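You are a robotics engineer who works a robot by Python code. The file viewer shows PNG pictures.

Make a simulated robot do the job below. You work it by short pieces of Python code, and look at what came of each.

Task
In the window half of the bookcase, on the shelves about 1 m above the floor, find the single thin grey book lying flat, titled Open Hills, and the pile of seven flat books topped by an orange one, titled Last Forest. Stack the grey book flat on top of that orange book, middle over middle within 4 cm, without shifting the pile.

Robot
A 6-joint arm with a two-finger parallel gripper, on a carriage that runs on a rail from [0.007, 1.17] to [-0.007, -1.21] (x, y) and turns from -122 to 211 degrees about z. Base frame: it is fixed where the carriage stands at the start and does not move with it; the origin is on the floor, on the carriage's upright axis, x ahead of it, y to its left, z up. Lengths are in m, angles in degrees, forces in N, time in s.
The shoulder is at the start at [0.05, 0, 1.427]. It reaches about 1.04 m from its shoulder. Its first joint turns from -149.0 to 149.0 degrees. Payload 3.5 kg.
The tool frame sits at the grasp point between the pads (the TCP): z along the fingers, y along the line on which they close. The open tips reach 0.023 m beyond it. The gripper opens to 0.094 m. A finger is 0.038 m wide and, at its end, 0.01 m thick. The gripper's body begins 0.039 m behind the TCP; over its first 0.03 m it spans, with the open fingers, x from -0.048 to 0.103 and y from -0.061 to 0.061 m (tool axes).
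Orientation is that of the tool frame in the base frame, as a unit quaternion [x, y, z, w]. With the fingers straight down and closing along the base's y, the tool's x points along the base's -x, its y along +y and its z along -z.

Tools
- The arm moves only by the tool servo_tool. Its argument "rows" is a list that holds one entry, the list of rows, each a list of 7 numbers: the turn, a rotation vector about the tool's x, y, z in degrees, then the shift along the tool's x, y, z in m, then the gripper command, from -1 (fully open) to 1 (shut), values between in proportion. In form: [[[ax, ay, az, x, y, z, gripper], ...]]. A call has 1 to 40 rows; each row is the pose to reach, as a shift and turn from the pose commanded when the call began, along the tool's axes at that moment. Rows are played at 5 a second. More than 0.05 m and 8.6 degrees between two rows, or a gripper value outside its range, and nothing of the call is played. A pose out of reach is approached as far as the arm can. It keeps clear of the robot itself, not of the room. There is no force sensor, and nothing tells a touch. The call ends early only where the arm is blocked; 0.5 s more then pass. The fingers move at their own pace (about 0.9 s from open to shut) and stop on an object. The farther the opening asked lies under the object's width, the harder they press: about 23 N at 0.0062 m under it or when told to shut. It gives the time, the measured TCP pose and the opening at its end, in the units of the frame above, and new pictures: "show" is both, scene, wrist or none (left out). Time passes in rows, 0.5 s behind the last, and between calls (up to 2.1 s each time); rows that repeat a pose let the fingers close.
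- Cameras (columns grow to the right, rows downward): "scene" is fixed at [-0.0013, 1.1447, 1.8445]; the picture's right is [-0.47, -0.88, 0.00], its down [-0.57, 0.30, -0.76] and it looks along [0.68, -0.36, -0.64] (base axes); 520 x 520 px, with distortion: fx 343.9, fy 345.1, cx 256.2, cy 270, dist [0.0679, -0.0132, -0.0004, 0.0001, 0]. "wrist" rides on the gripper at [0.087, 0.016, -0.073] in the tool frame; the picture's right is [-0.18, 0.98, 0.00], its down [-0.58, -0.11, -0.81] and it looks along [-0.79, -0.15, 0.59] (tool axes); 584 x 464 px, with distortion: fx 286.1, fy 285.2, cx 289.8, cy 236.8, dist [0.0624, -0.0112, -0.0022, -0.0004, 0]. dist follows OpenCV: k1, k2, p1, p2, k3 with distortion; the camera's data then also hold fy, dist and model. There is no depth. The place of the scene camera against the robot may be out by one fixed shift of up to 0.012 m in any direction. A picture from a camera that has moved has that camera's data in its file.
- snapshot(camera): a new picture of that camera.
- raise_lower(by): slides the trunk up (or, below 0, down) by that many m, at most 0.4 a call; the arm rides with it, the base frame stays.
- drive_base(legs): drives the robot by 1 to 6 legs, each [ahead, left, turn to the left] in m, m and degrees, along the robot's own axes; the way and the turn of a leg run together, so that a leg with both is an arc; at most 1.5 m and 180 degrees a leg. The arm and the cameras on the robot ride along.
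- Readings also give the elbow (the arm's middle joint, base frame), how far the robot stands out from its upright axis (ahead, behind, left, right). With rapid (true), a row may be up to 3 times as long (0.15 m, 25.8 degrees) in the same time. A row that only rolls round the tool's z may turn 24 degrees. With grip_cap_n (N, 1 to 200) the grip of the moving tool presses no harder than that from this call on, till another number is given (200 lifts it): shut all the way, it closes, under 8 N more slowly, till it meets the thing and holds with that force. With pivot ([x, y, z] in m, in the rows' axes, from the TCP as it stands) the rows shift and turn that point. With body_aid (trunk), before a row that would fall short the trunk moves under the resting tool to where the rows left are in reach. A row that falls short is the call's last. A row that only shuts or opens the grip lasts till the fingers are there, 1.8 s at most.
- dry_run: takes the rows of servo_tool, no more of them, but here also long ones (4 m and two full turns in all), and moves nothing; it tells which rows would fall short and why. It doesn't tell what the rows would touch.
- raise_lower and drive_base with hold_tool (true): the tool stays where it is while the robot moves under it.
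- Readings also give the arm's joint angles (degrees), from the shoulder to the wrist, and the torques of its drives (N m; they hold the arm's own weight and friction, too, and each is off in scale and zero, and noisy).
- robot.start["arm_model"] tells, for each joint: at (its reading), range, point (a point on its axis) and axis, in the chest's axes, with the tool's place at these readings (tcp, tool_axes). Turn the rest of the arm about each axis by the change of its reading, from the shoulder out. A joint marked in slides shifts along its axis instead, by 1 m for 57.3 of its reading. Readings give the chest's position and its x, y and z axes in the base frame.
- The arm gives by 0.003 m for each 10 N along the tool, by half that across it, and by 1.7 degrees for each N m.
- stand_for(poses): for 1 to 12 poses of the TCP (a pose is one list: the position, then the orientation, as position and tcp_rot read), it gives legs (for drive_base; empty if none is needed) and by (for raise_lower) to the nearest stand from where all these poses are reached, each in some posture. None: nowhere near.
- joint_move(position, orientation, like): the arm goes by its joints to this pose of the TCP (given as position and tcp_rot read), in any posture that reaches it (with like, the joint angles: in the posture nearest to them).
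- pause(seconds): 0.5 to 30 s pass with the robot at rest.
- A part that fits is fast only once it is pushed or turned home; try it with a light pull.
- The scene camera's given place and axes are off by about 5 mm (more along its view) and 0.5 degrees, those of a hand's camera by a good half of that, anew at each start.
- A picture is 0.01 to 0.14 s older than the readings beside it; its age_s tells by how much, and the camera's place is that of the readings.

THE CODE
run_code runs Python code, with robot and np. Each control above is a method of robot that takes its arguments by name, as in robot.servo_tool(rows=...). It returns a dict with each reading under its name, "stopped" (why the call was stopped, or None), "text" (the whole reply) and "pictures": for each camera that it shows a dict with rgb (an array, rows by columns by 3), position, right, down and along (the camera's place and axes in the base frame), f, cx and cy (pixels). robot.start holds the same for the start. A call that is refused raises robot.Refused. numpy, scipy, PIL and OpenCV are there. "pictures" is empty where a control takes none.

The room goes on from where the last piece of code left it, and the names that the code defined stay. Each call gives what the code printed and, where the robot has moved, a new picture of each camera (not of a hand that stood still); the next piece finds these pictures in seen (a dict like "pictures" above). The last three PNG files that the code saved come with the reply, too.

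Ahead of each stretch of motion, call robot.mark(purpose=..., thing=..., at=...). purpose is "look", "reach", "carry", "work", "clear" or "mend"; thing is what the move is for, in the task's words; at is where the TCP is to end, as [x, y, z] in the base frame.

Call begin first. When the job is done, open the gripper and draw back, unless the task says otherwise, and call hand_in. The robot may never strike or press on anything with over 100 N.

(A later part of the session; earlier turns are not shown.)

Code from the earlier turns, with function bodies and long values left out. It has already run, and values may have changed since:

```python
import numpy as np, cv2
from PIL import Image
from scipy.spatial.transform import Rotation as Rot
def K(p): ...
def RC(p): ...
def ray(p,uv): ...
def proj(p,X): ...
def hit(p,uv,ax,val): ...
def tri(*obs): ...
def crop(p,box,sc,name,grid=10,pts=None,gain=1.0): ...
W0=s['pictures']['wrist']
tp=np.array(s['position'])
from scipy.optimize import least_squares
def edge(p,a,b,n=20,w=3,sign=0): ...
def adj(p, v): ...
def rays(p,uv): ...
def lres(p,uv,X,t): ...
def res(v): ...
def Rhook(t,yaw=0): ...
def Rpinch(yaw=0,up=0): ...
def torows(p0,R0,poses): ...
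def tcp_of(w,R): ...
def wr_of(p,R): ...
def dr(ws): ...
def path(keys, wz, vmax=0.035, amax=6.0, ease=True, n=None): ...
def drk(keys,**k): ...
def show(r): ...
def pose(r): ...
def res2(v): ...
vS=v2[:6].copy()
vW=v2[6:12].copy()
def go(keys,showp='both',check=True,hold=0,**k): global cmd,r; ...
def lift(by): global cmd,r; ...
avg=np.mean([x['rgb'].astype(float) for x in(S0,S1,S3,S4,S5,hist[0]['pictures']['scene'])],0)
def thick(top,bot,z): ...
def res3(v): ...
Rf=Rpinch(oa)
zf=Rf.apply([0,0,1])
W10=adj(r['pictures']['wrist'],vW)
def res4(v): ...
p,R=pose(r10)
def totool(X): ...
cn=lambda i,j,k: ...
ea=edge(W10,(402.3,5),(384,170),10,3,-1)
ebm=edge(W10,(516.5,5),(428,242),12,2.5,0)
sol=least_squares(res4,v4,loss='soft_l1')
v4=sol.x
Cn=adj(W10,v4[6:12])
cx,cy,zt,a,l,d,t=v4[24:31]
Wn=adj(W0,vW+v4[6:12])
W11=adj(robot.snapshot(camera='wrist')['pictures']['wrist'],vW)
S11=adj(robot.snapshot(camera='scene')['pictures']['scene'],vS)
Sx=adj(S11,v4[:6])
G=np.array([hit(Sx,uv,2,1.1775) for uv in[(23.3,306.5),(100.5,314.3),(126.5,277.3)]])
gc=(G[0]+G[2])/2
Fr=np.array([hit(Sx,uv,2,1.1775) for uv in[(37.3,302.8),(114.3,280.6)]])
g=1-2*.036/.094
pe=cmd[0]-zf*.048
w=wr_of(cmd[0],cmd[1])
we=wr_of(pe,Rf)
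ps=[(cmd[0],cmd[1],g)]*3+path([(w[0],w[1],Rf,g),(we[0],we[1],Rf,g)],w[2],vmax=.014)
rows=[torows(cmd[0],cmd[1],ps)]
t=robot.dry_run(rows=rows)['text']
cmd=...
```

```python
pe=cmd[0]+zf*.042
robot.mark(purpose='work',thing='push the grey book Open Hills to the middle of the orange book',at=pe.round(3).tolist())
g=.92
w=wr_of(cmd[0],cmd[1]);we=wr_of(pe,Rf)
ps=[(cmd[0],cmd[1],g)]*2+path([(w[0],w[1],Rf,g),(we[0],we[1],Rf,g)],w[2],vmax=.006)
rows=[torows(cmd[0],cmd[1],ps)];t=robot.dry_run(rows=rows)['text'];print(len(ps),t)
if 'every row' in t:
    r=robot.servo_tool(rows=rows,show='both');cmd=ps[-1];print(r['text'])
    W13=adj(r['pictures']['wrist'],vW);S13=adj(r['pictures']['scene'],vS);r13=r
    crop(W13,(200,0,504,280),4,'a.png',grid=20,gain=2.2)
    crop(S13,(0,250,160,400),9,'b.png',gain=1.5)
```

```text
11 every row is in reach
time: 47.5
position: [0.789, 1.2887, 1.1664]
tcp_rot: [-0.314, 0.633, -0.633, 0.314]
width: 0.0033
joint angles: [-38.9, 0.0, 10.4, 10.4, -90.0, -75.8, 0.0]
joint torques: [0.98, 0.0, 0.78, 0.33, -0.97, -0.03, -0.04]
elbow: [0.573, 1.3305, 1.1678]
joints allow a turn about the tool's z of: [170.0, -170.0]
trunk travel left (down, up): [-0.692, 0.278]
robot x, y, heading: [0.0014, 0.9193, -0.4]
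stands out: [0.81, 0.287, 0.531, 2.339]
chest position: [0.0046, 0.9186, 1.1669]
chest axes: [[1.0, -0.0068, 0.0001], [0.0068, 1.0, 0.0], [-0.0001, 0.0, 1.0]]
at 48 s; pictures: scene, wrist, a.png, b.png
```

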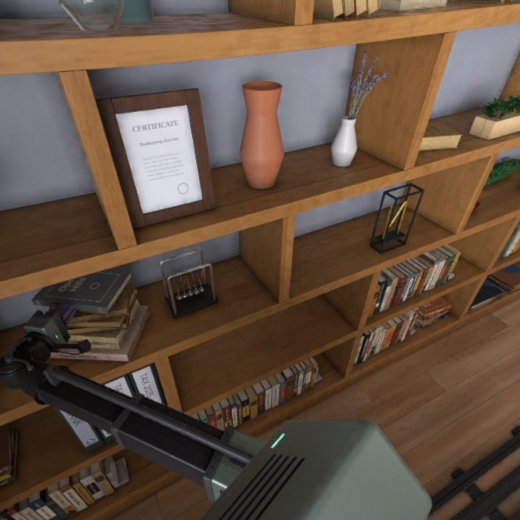

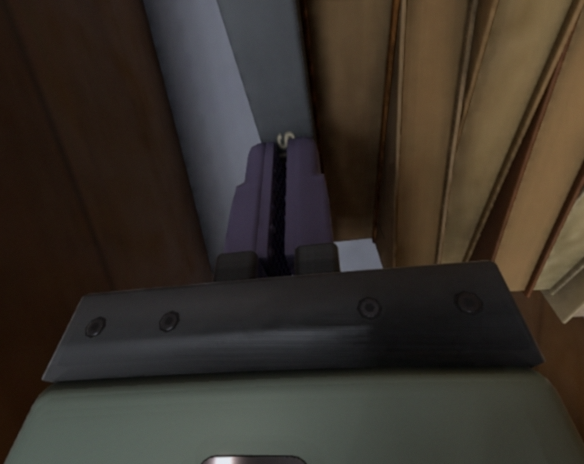

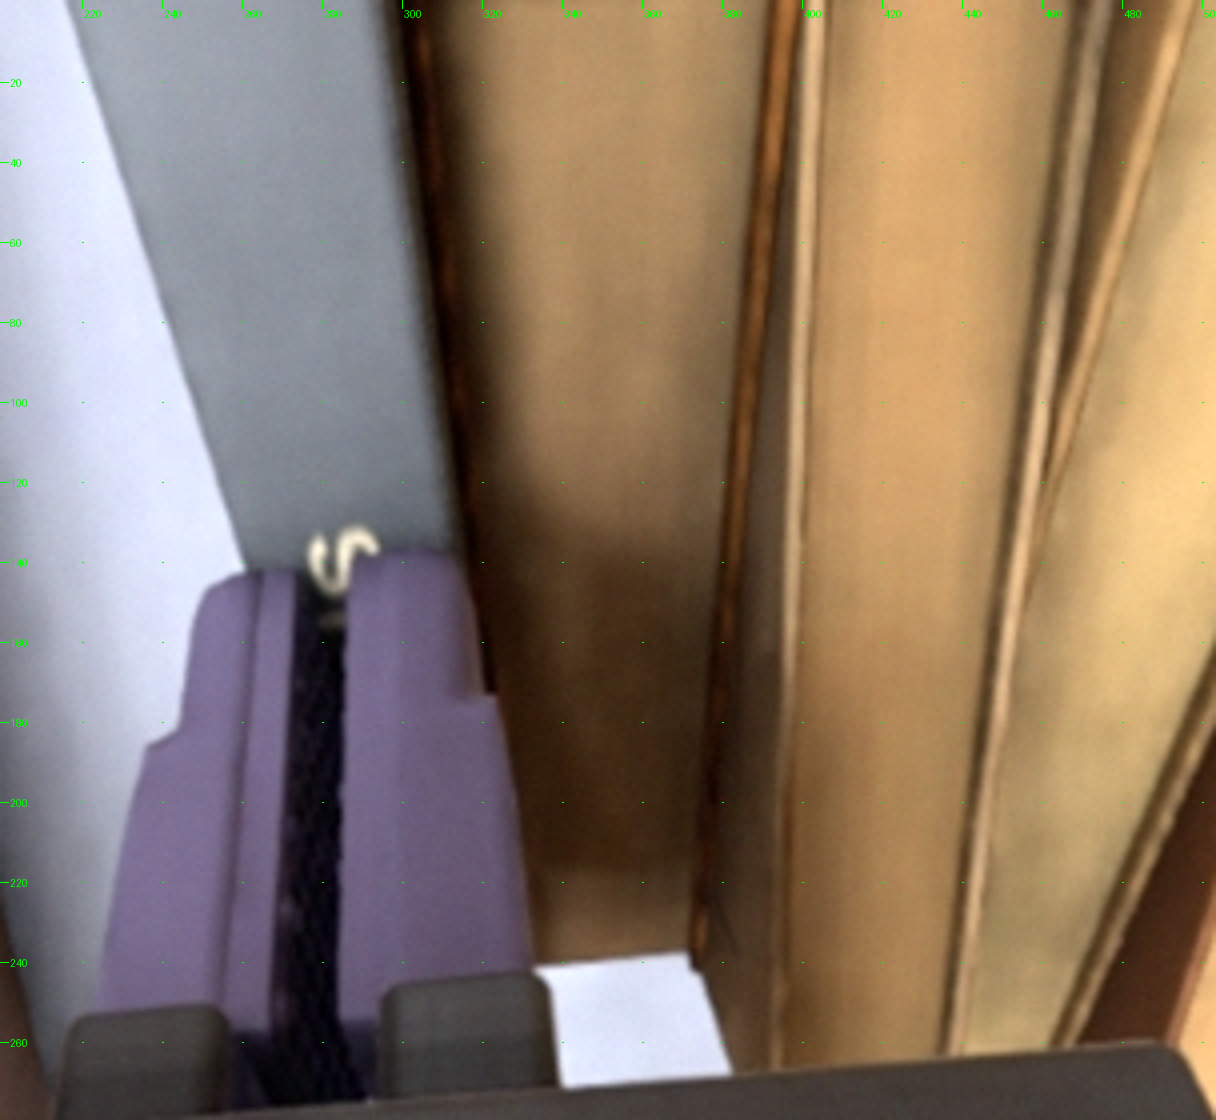

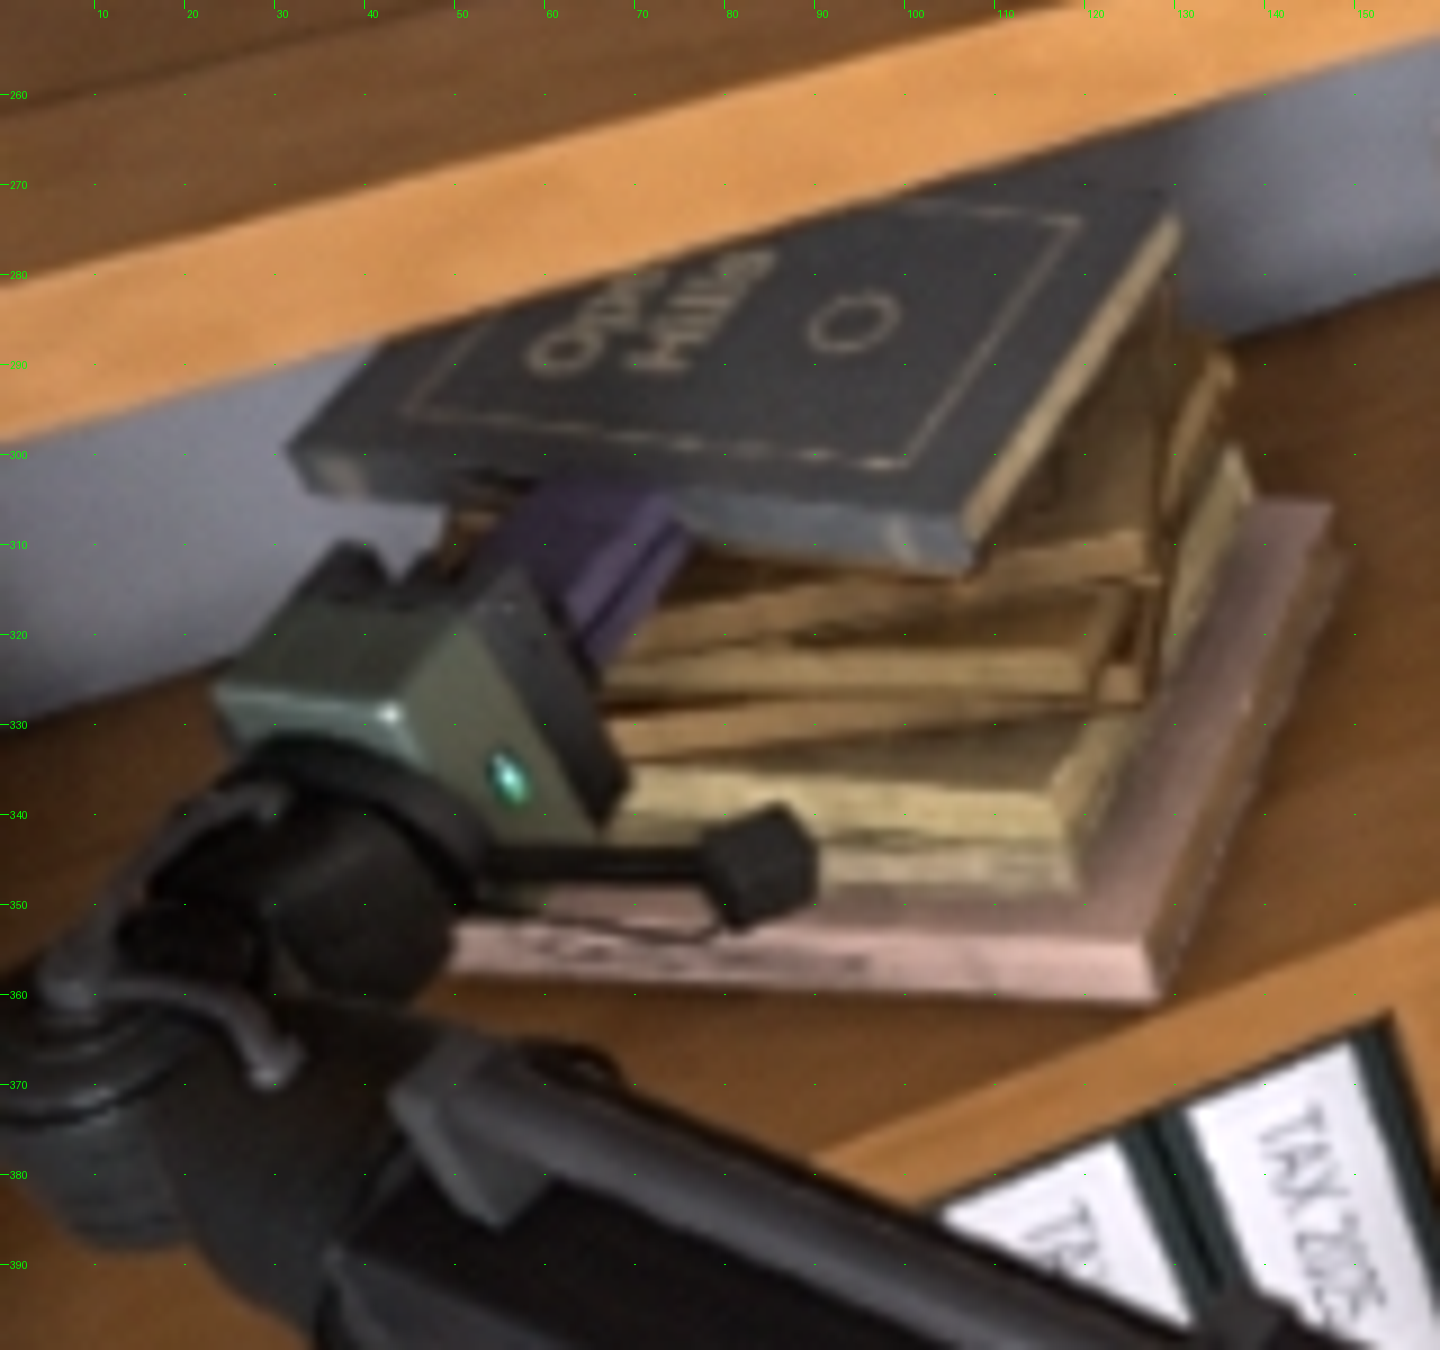

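```python
w=wr_of(cmd[0],cmd[1]);w1=w-zf*.05
robot.mark(purpose='clear',thing='grey book Open Hills on the pile',at=tcp_of([.46,1.40,w[2]],Rf).round(3).tolist())
go([(w1[0],w1[1],Rf,.92),(.46,1.40,Rf,-1)],vmax=.025,hold=1)
W14=adj(r['pictures']['wrist'],vW+v4[6:12]);S14=adj(adj(r['pictures']['scene'],vS),v4[:6])
fin=np.mean([robot.snapshot(camera='scene')['pictures']['scene']['rgb'].astype(float) for _ in range(3)],0)
crop(fin,(10,250,160,380),9,'a.png',gain=1.5)
cx,cy,zt,a,l,d,t=v4[24:31];Rb=Rot.from_euler('z',a)
crop(W14,(260,0,560,280),4,'b.png',grid=20,gain=2,pts=proj(W14,[cn(i,j,k) for i,j in((-1,-1),(-1,1),(1,-1)) for k in(0,1)]))
df=np.abs(fin/fin[:240].mean()-avg/avg[:240].mean()).mean(2)
Image.fromarray(np.clip(df*600,0,255).astype(np.uint8)).resize((1040,1040)).save('c.png')
```

```text
12 every row is in reach
time: 50.2
position: [0.5969, 1.2967, 1.1676]
tcp_rot: [0.313, -0.633, 0.634, -0.314]
width: 0.0936
joint angles: [-50.3, 0.0, 6.6, 6.6, -90.1, -87.4, 0.0]
joint torques: [0.09, 0.01, 0.07, 0.31, -1.09, -0.1, -0.03]
elbow: [0.395, 1.322, 1.1688]
joints allow a turn about the tool's z of: [170.0, -170.0]
trunk travel left (down, up): [-0.692, 0.278]
robot x, y, heading: [0.0014, 0.9193, -0.4]
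stands out: [0.619, 0.287, 0.537, 2.339]
chest position: [0.0048, 0.9187, 1.1669]
chest axes: [[1.0, -0.0068, 0.0], [0.0068, 1.0, -0.0001], [0.0, 0.0001, 1.0]]
cmd [0.5967 1.2957 1.1681] err [ 0.0002  0.001  -0.0005] [-0.04 -0.11  0.  ]
at 50 s; pictures: scene, wrist, a.png, b.png, c.png
```

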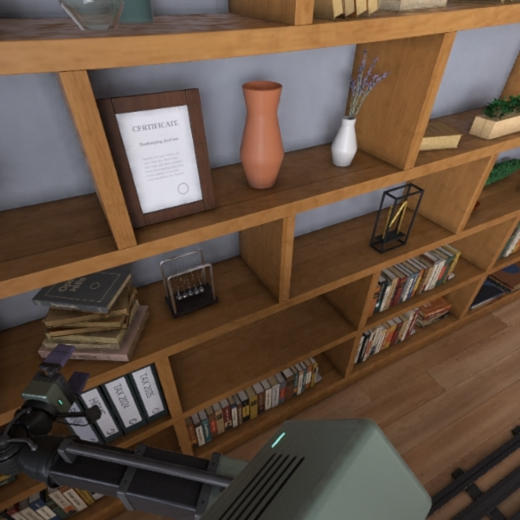

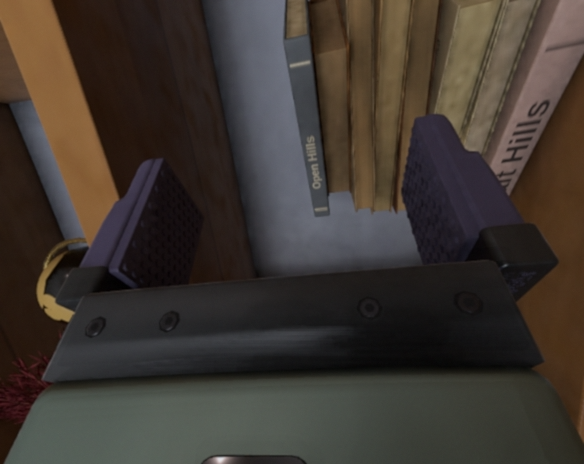

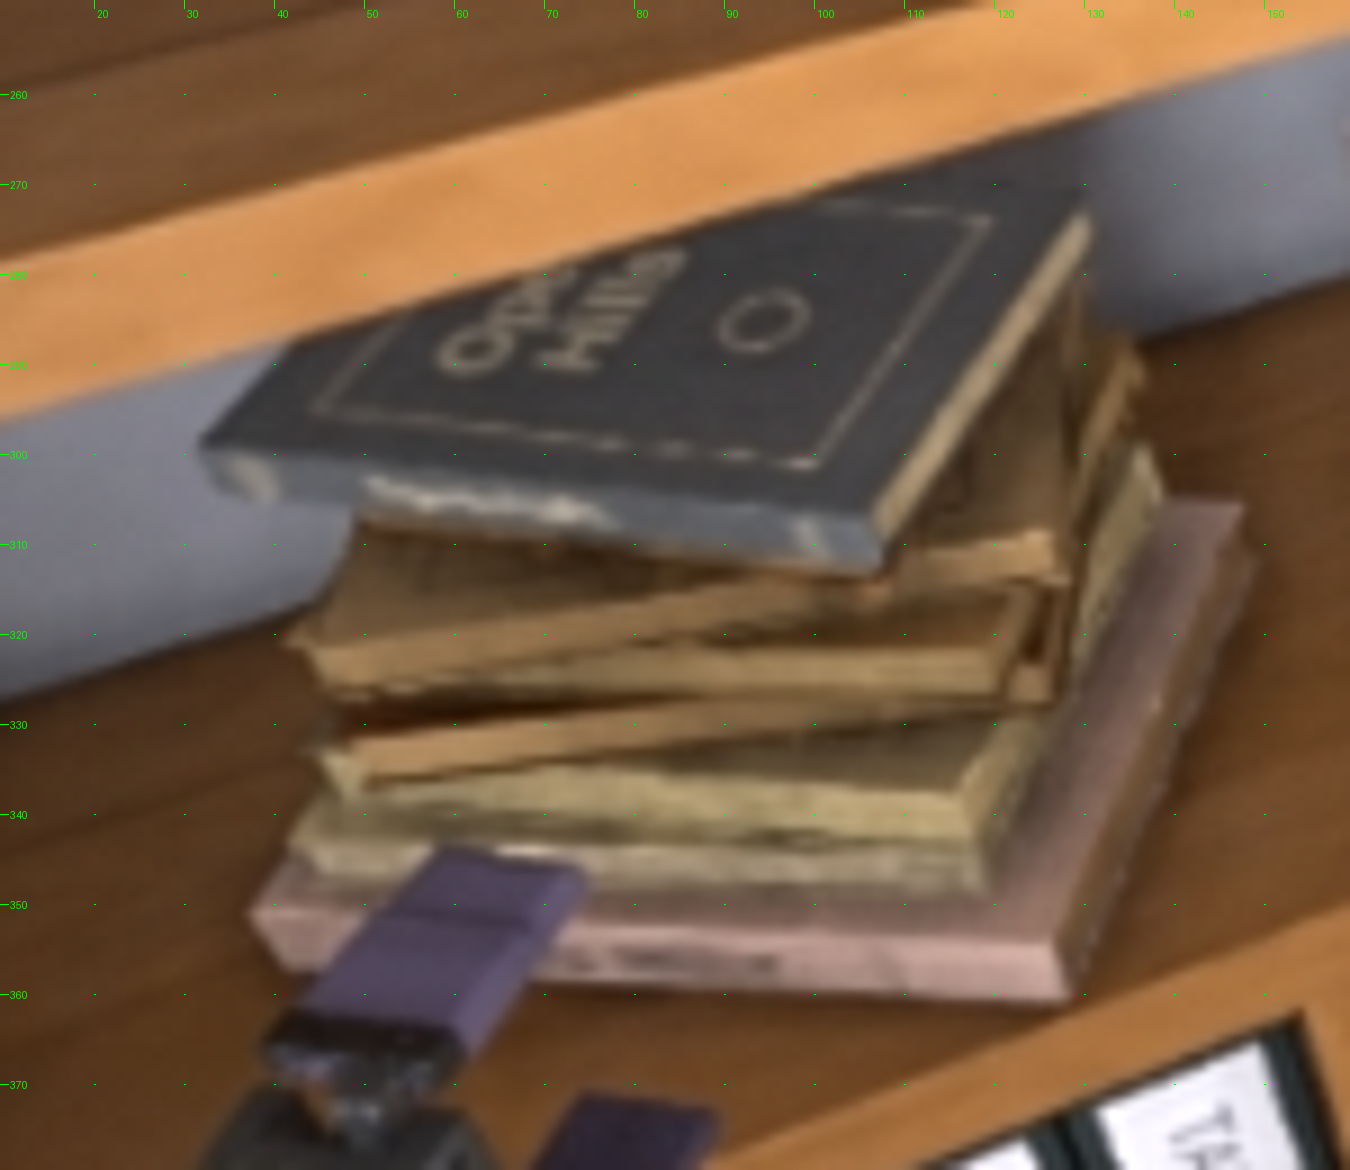

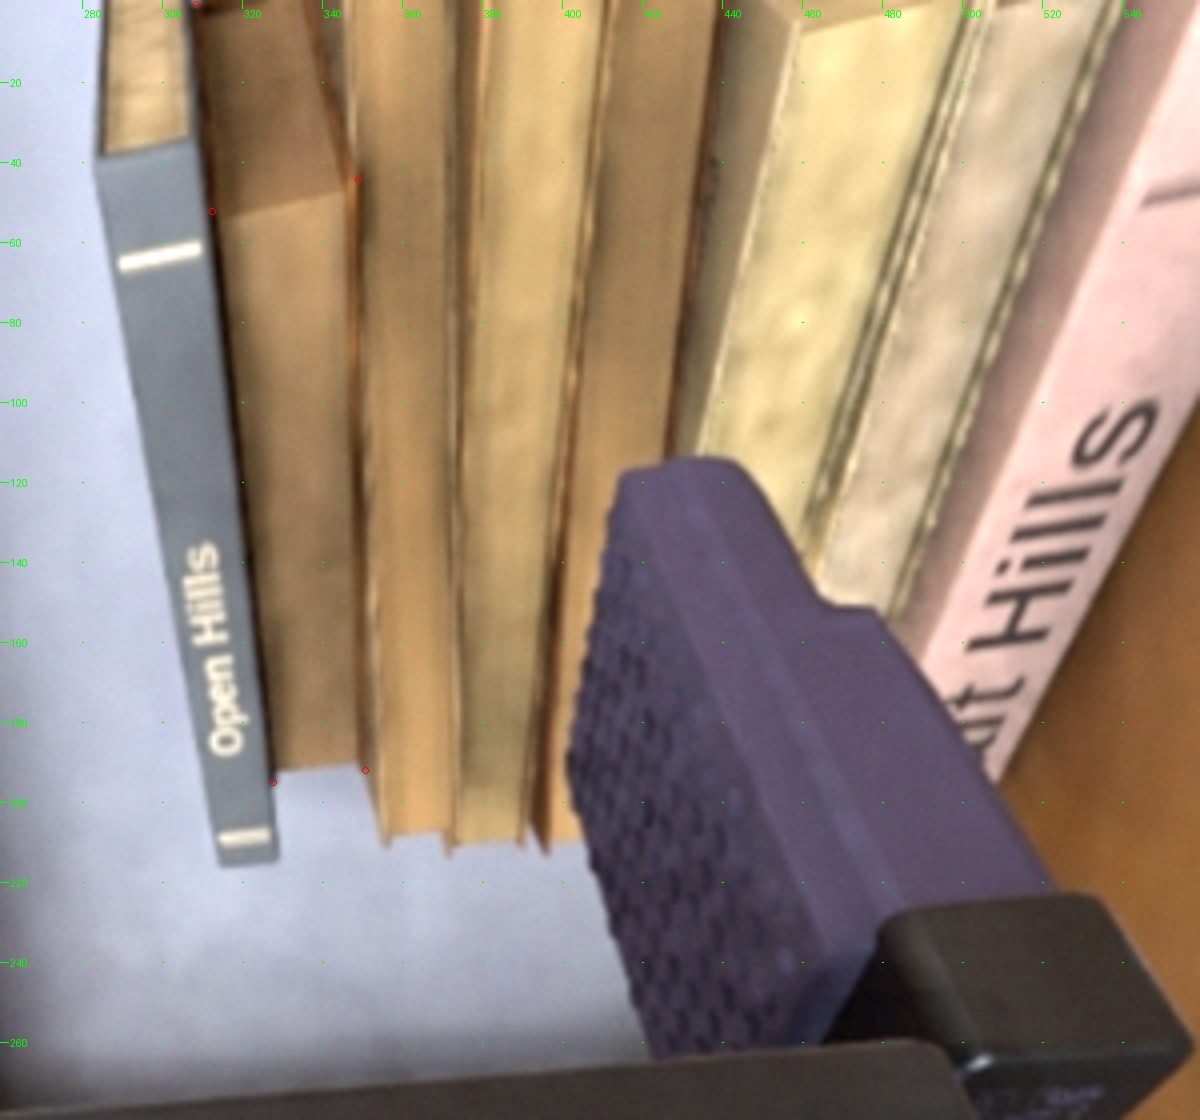

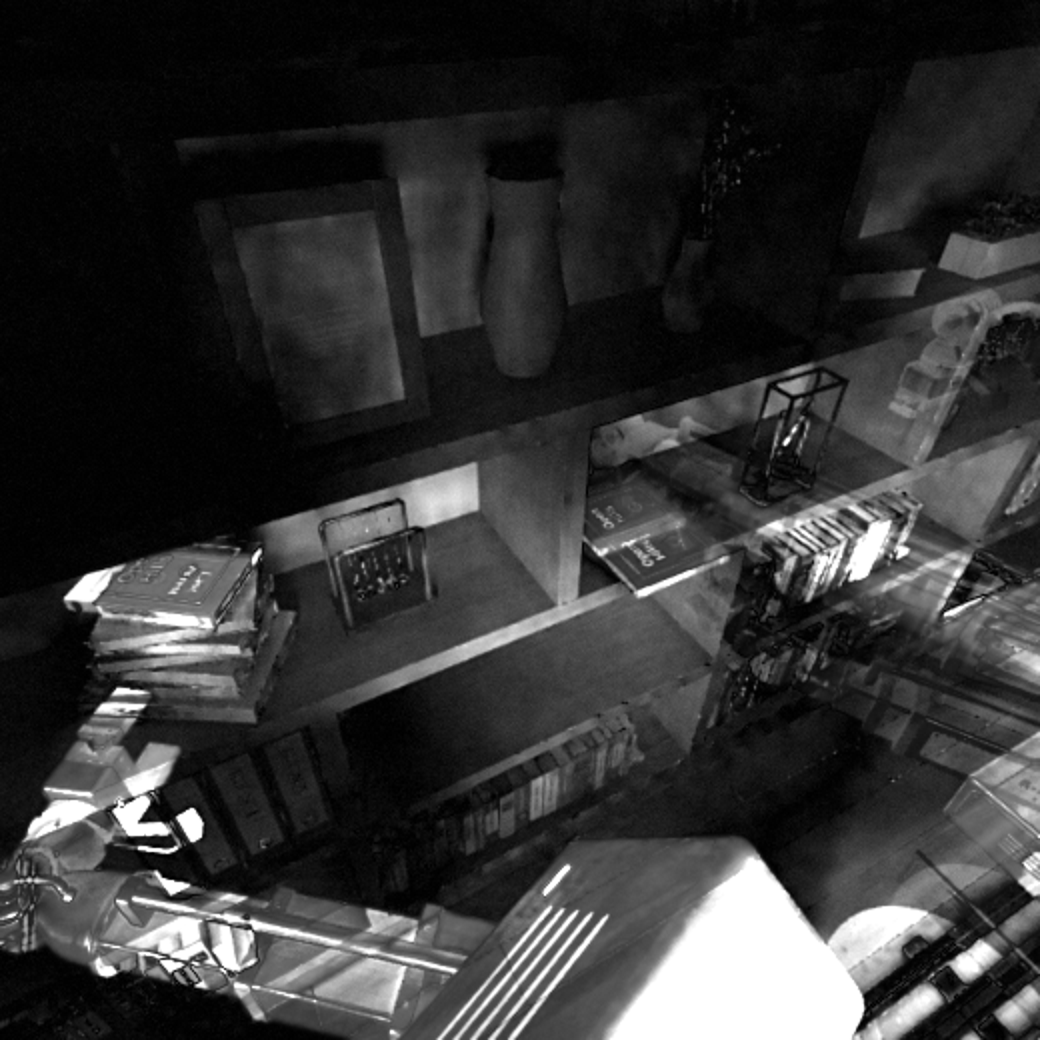

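```python
G=np.array([hit(S14,uv,2,1.1757) for uv in[(31.3,298.5),(106.3,306.3),(130.5,270.8)]]);gc=(G[0]+G[2])/2
print(gc.round(4),'orange',v4[24:26].round(4),'offset',np.linalg.norm(gc[:2]-v4[24:26]).round(4))
print(tri((S14,(31.3,298.5)),(W14,(314,216))),tri((S14,(106.3,306.3)),(W14,(283,40))))
```

```text
[0.8649 1.2265 1.1757] orange [0.8651 1.2254] offset 0.0011
(array([0.8677, 1.3542, 1.1766]), [0.0009, 0.0009]) (array([0.7448, 1.1882, 1.1763]), [0.0007, 0.0007])
at 50 s; pictures: none, as the robot has not moved
```

Request:
hand_in()

```text
Handed in.
```

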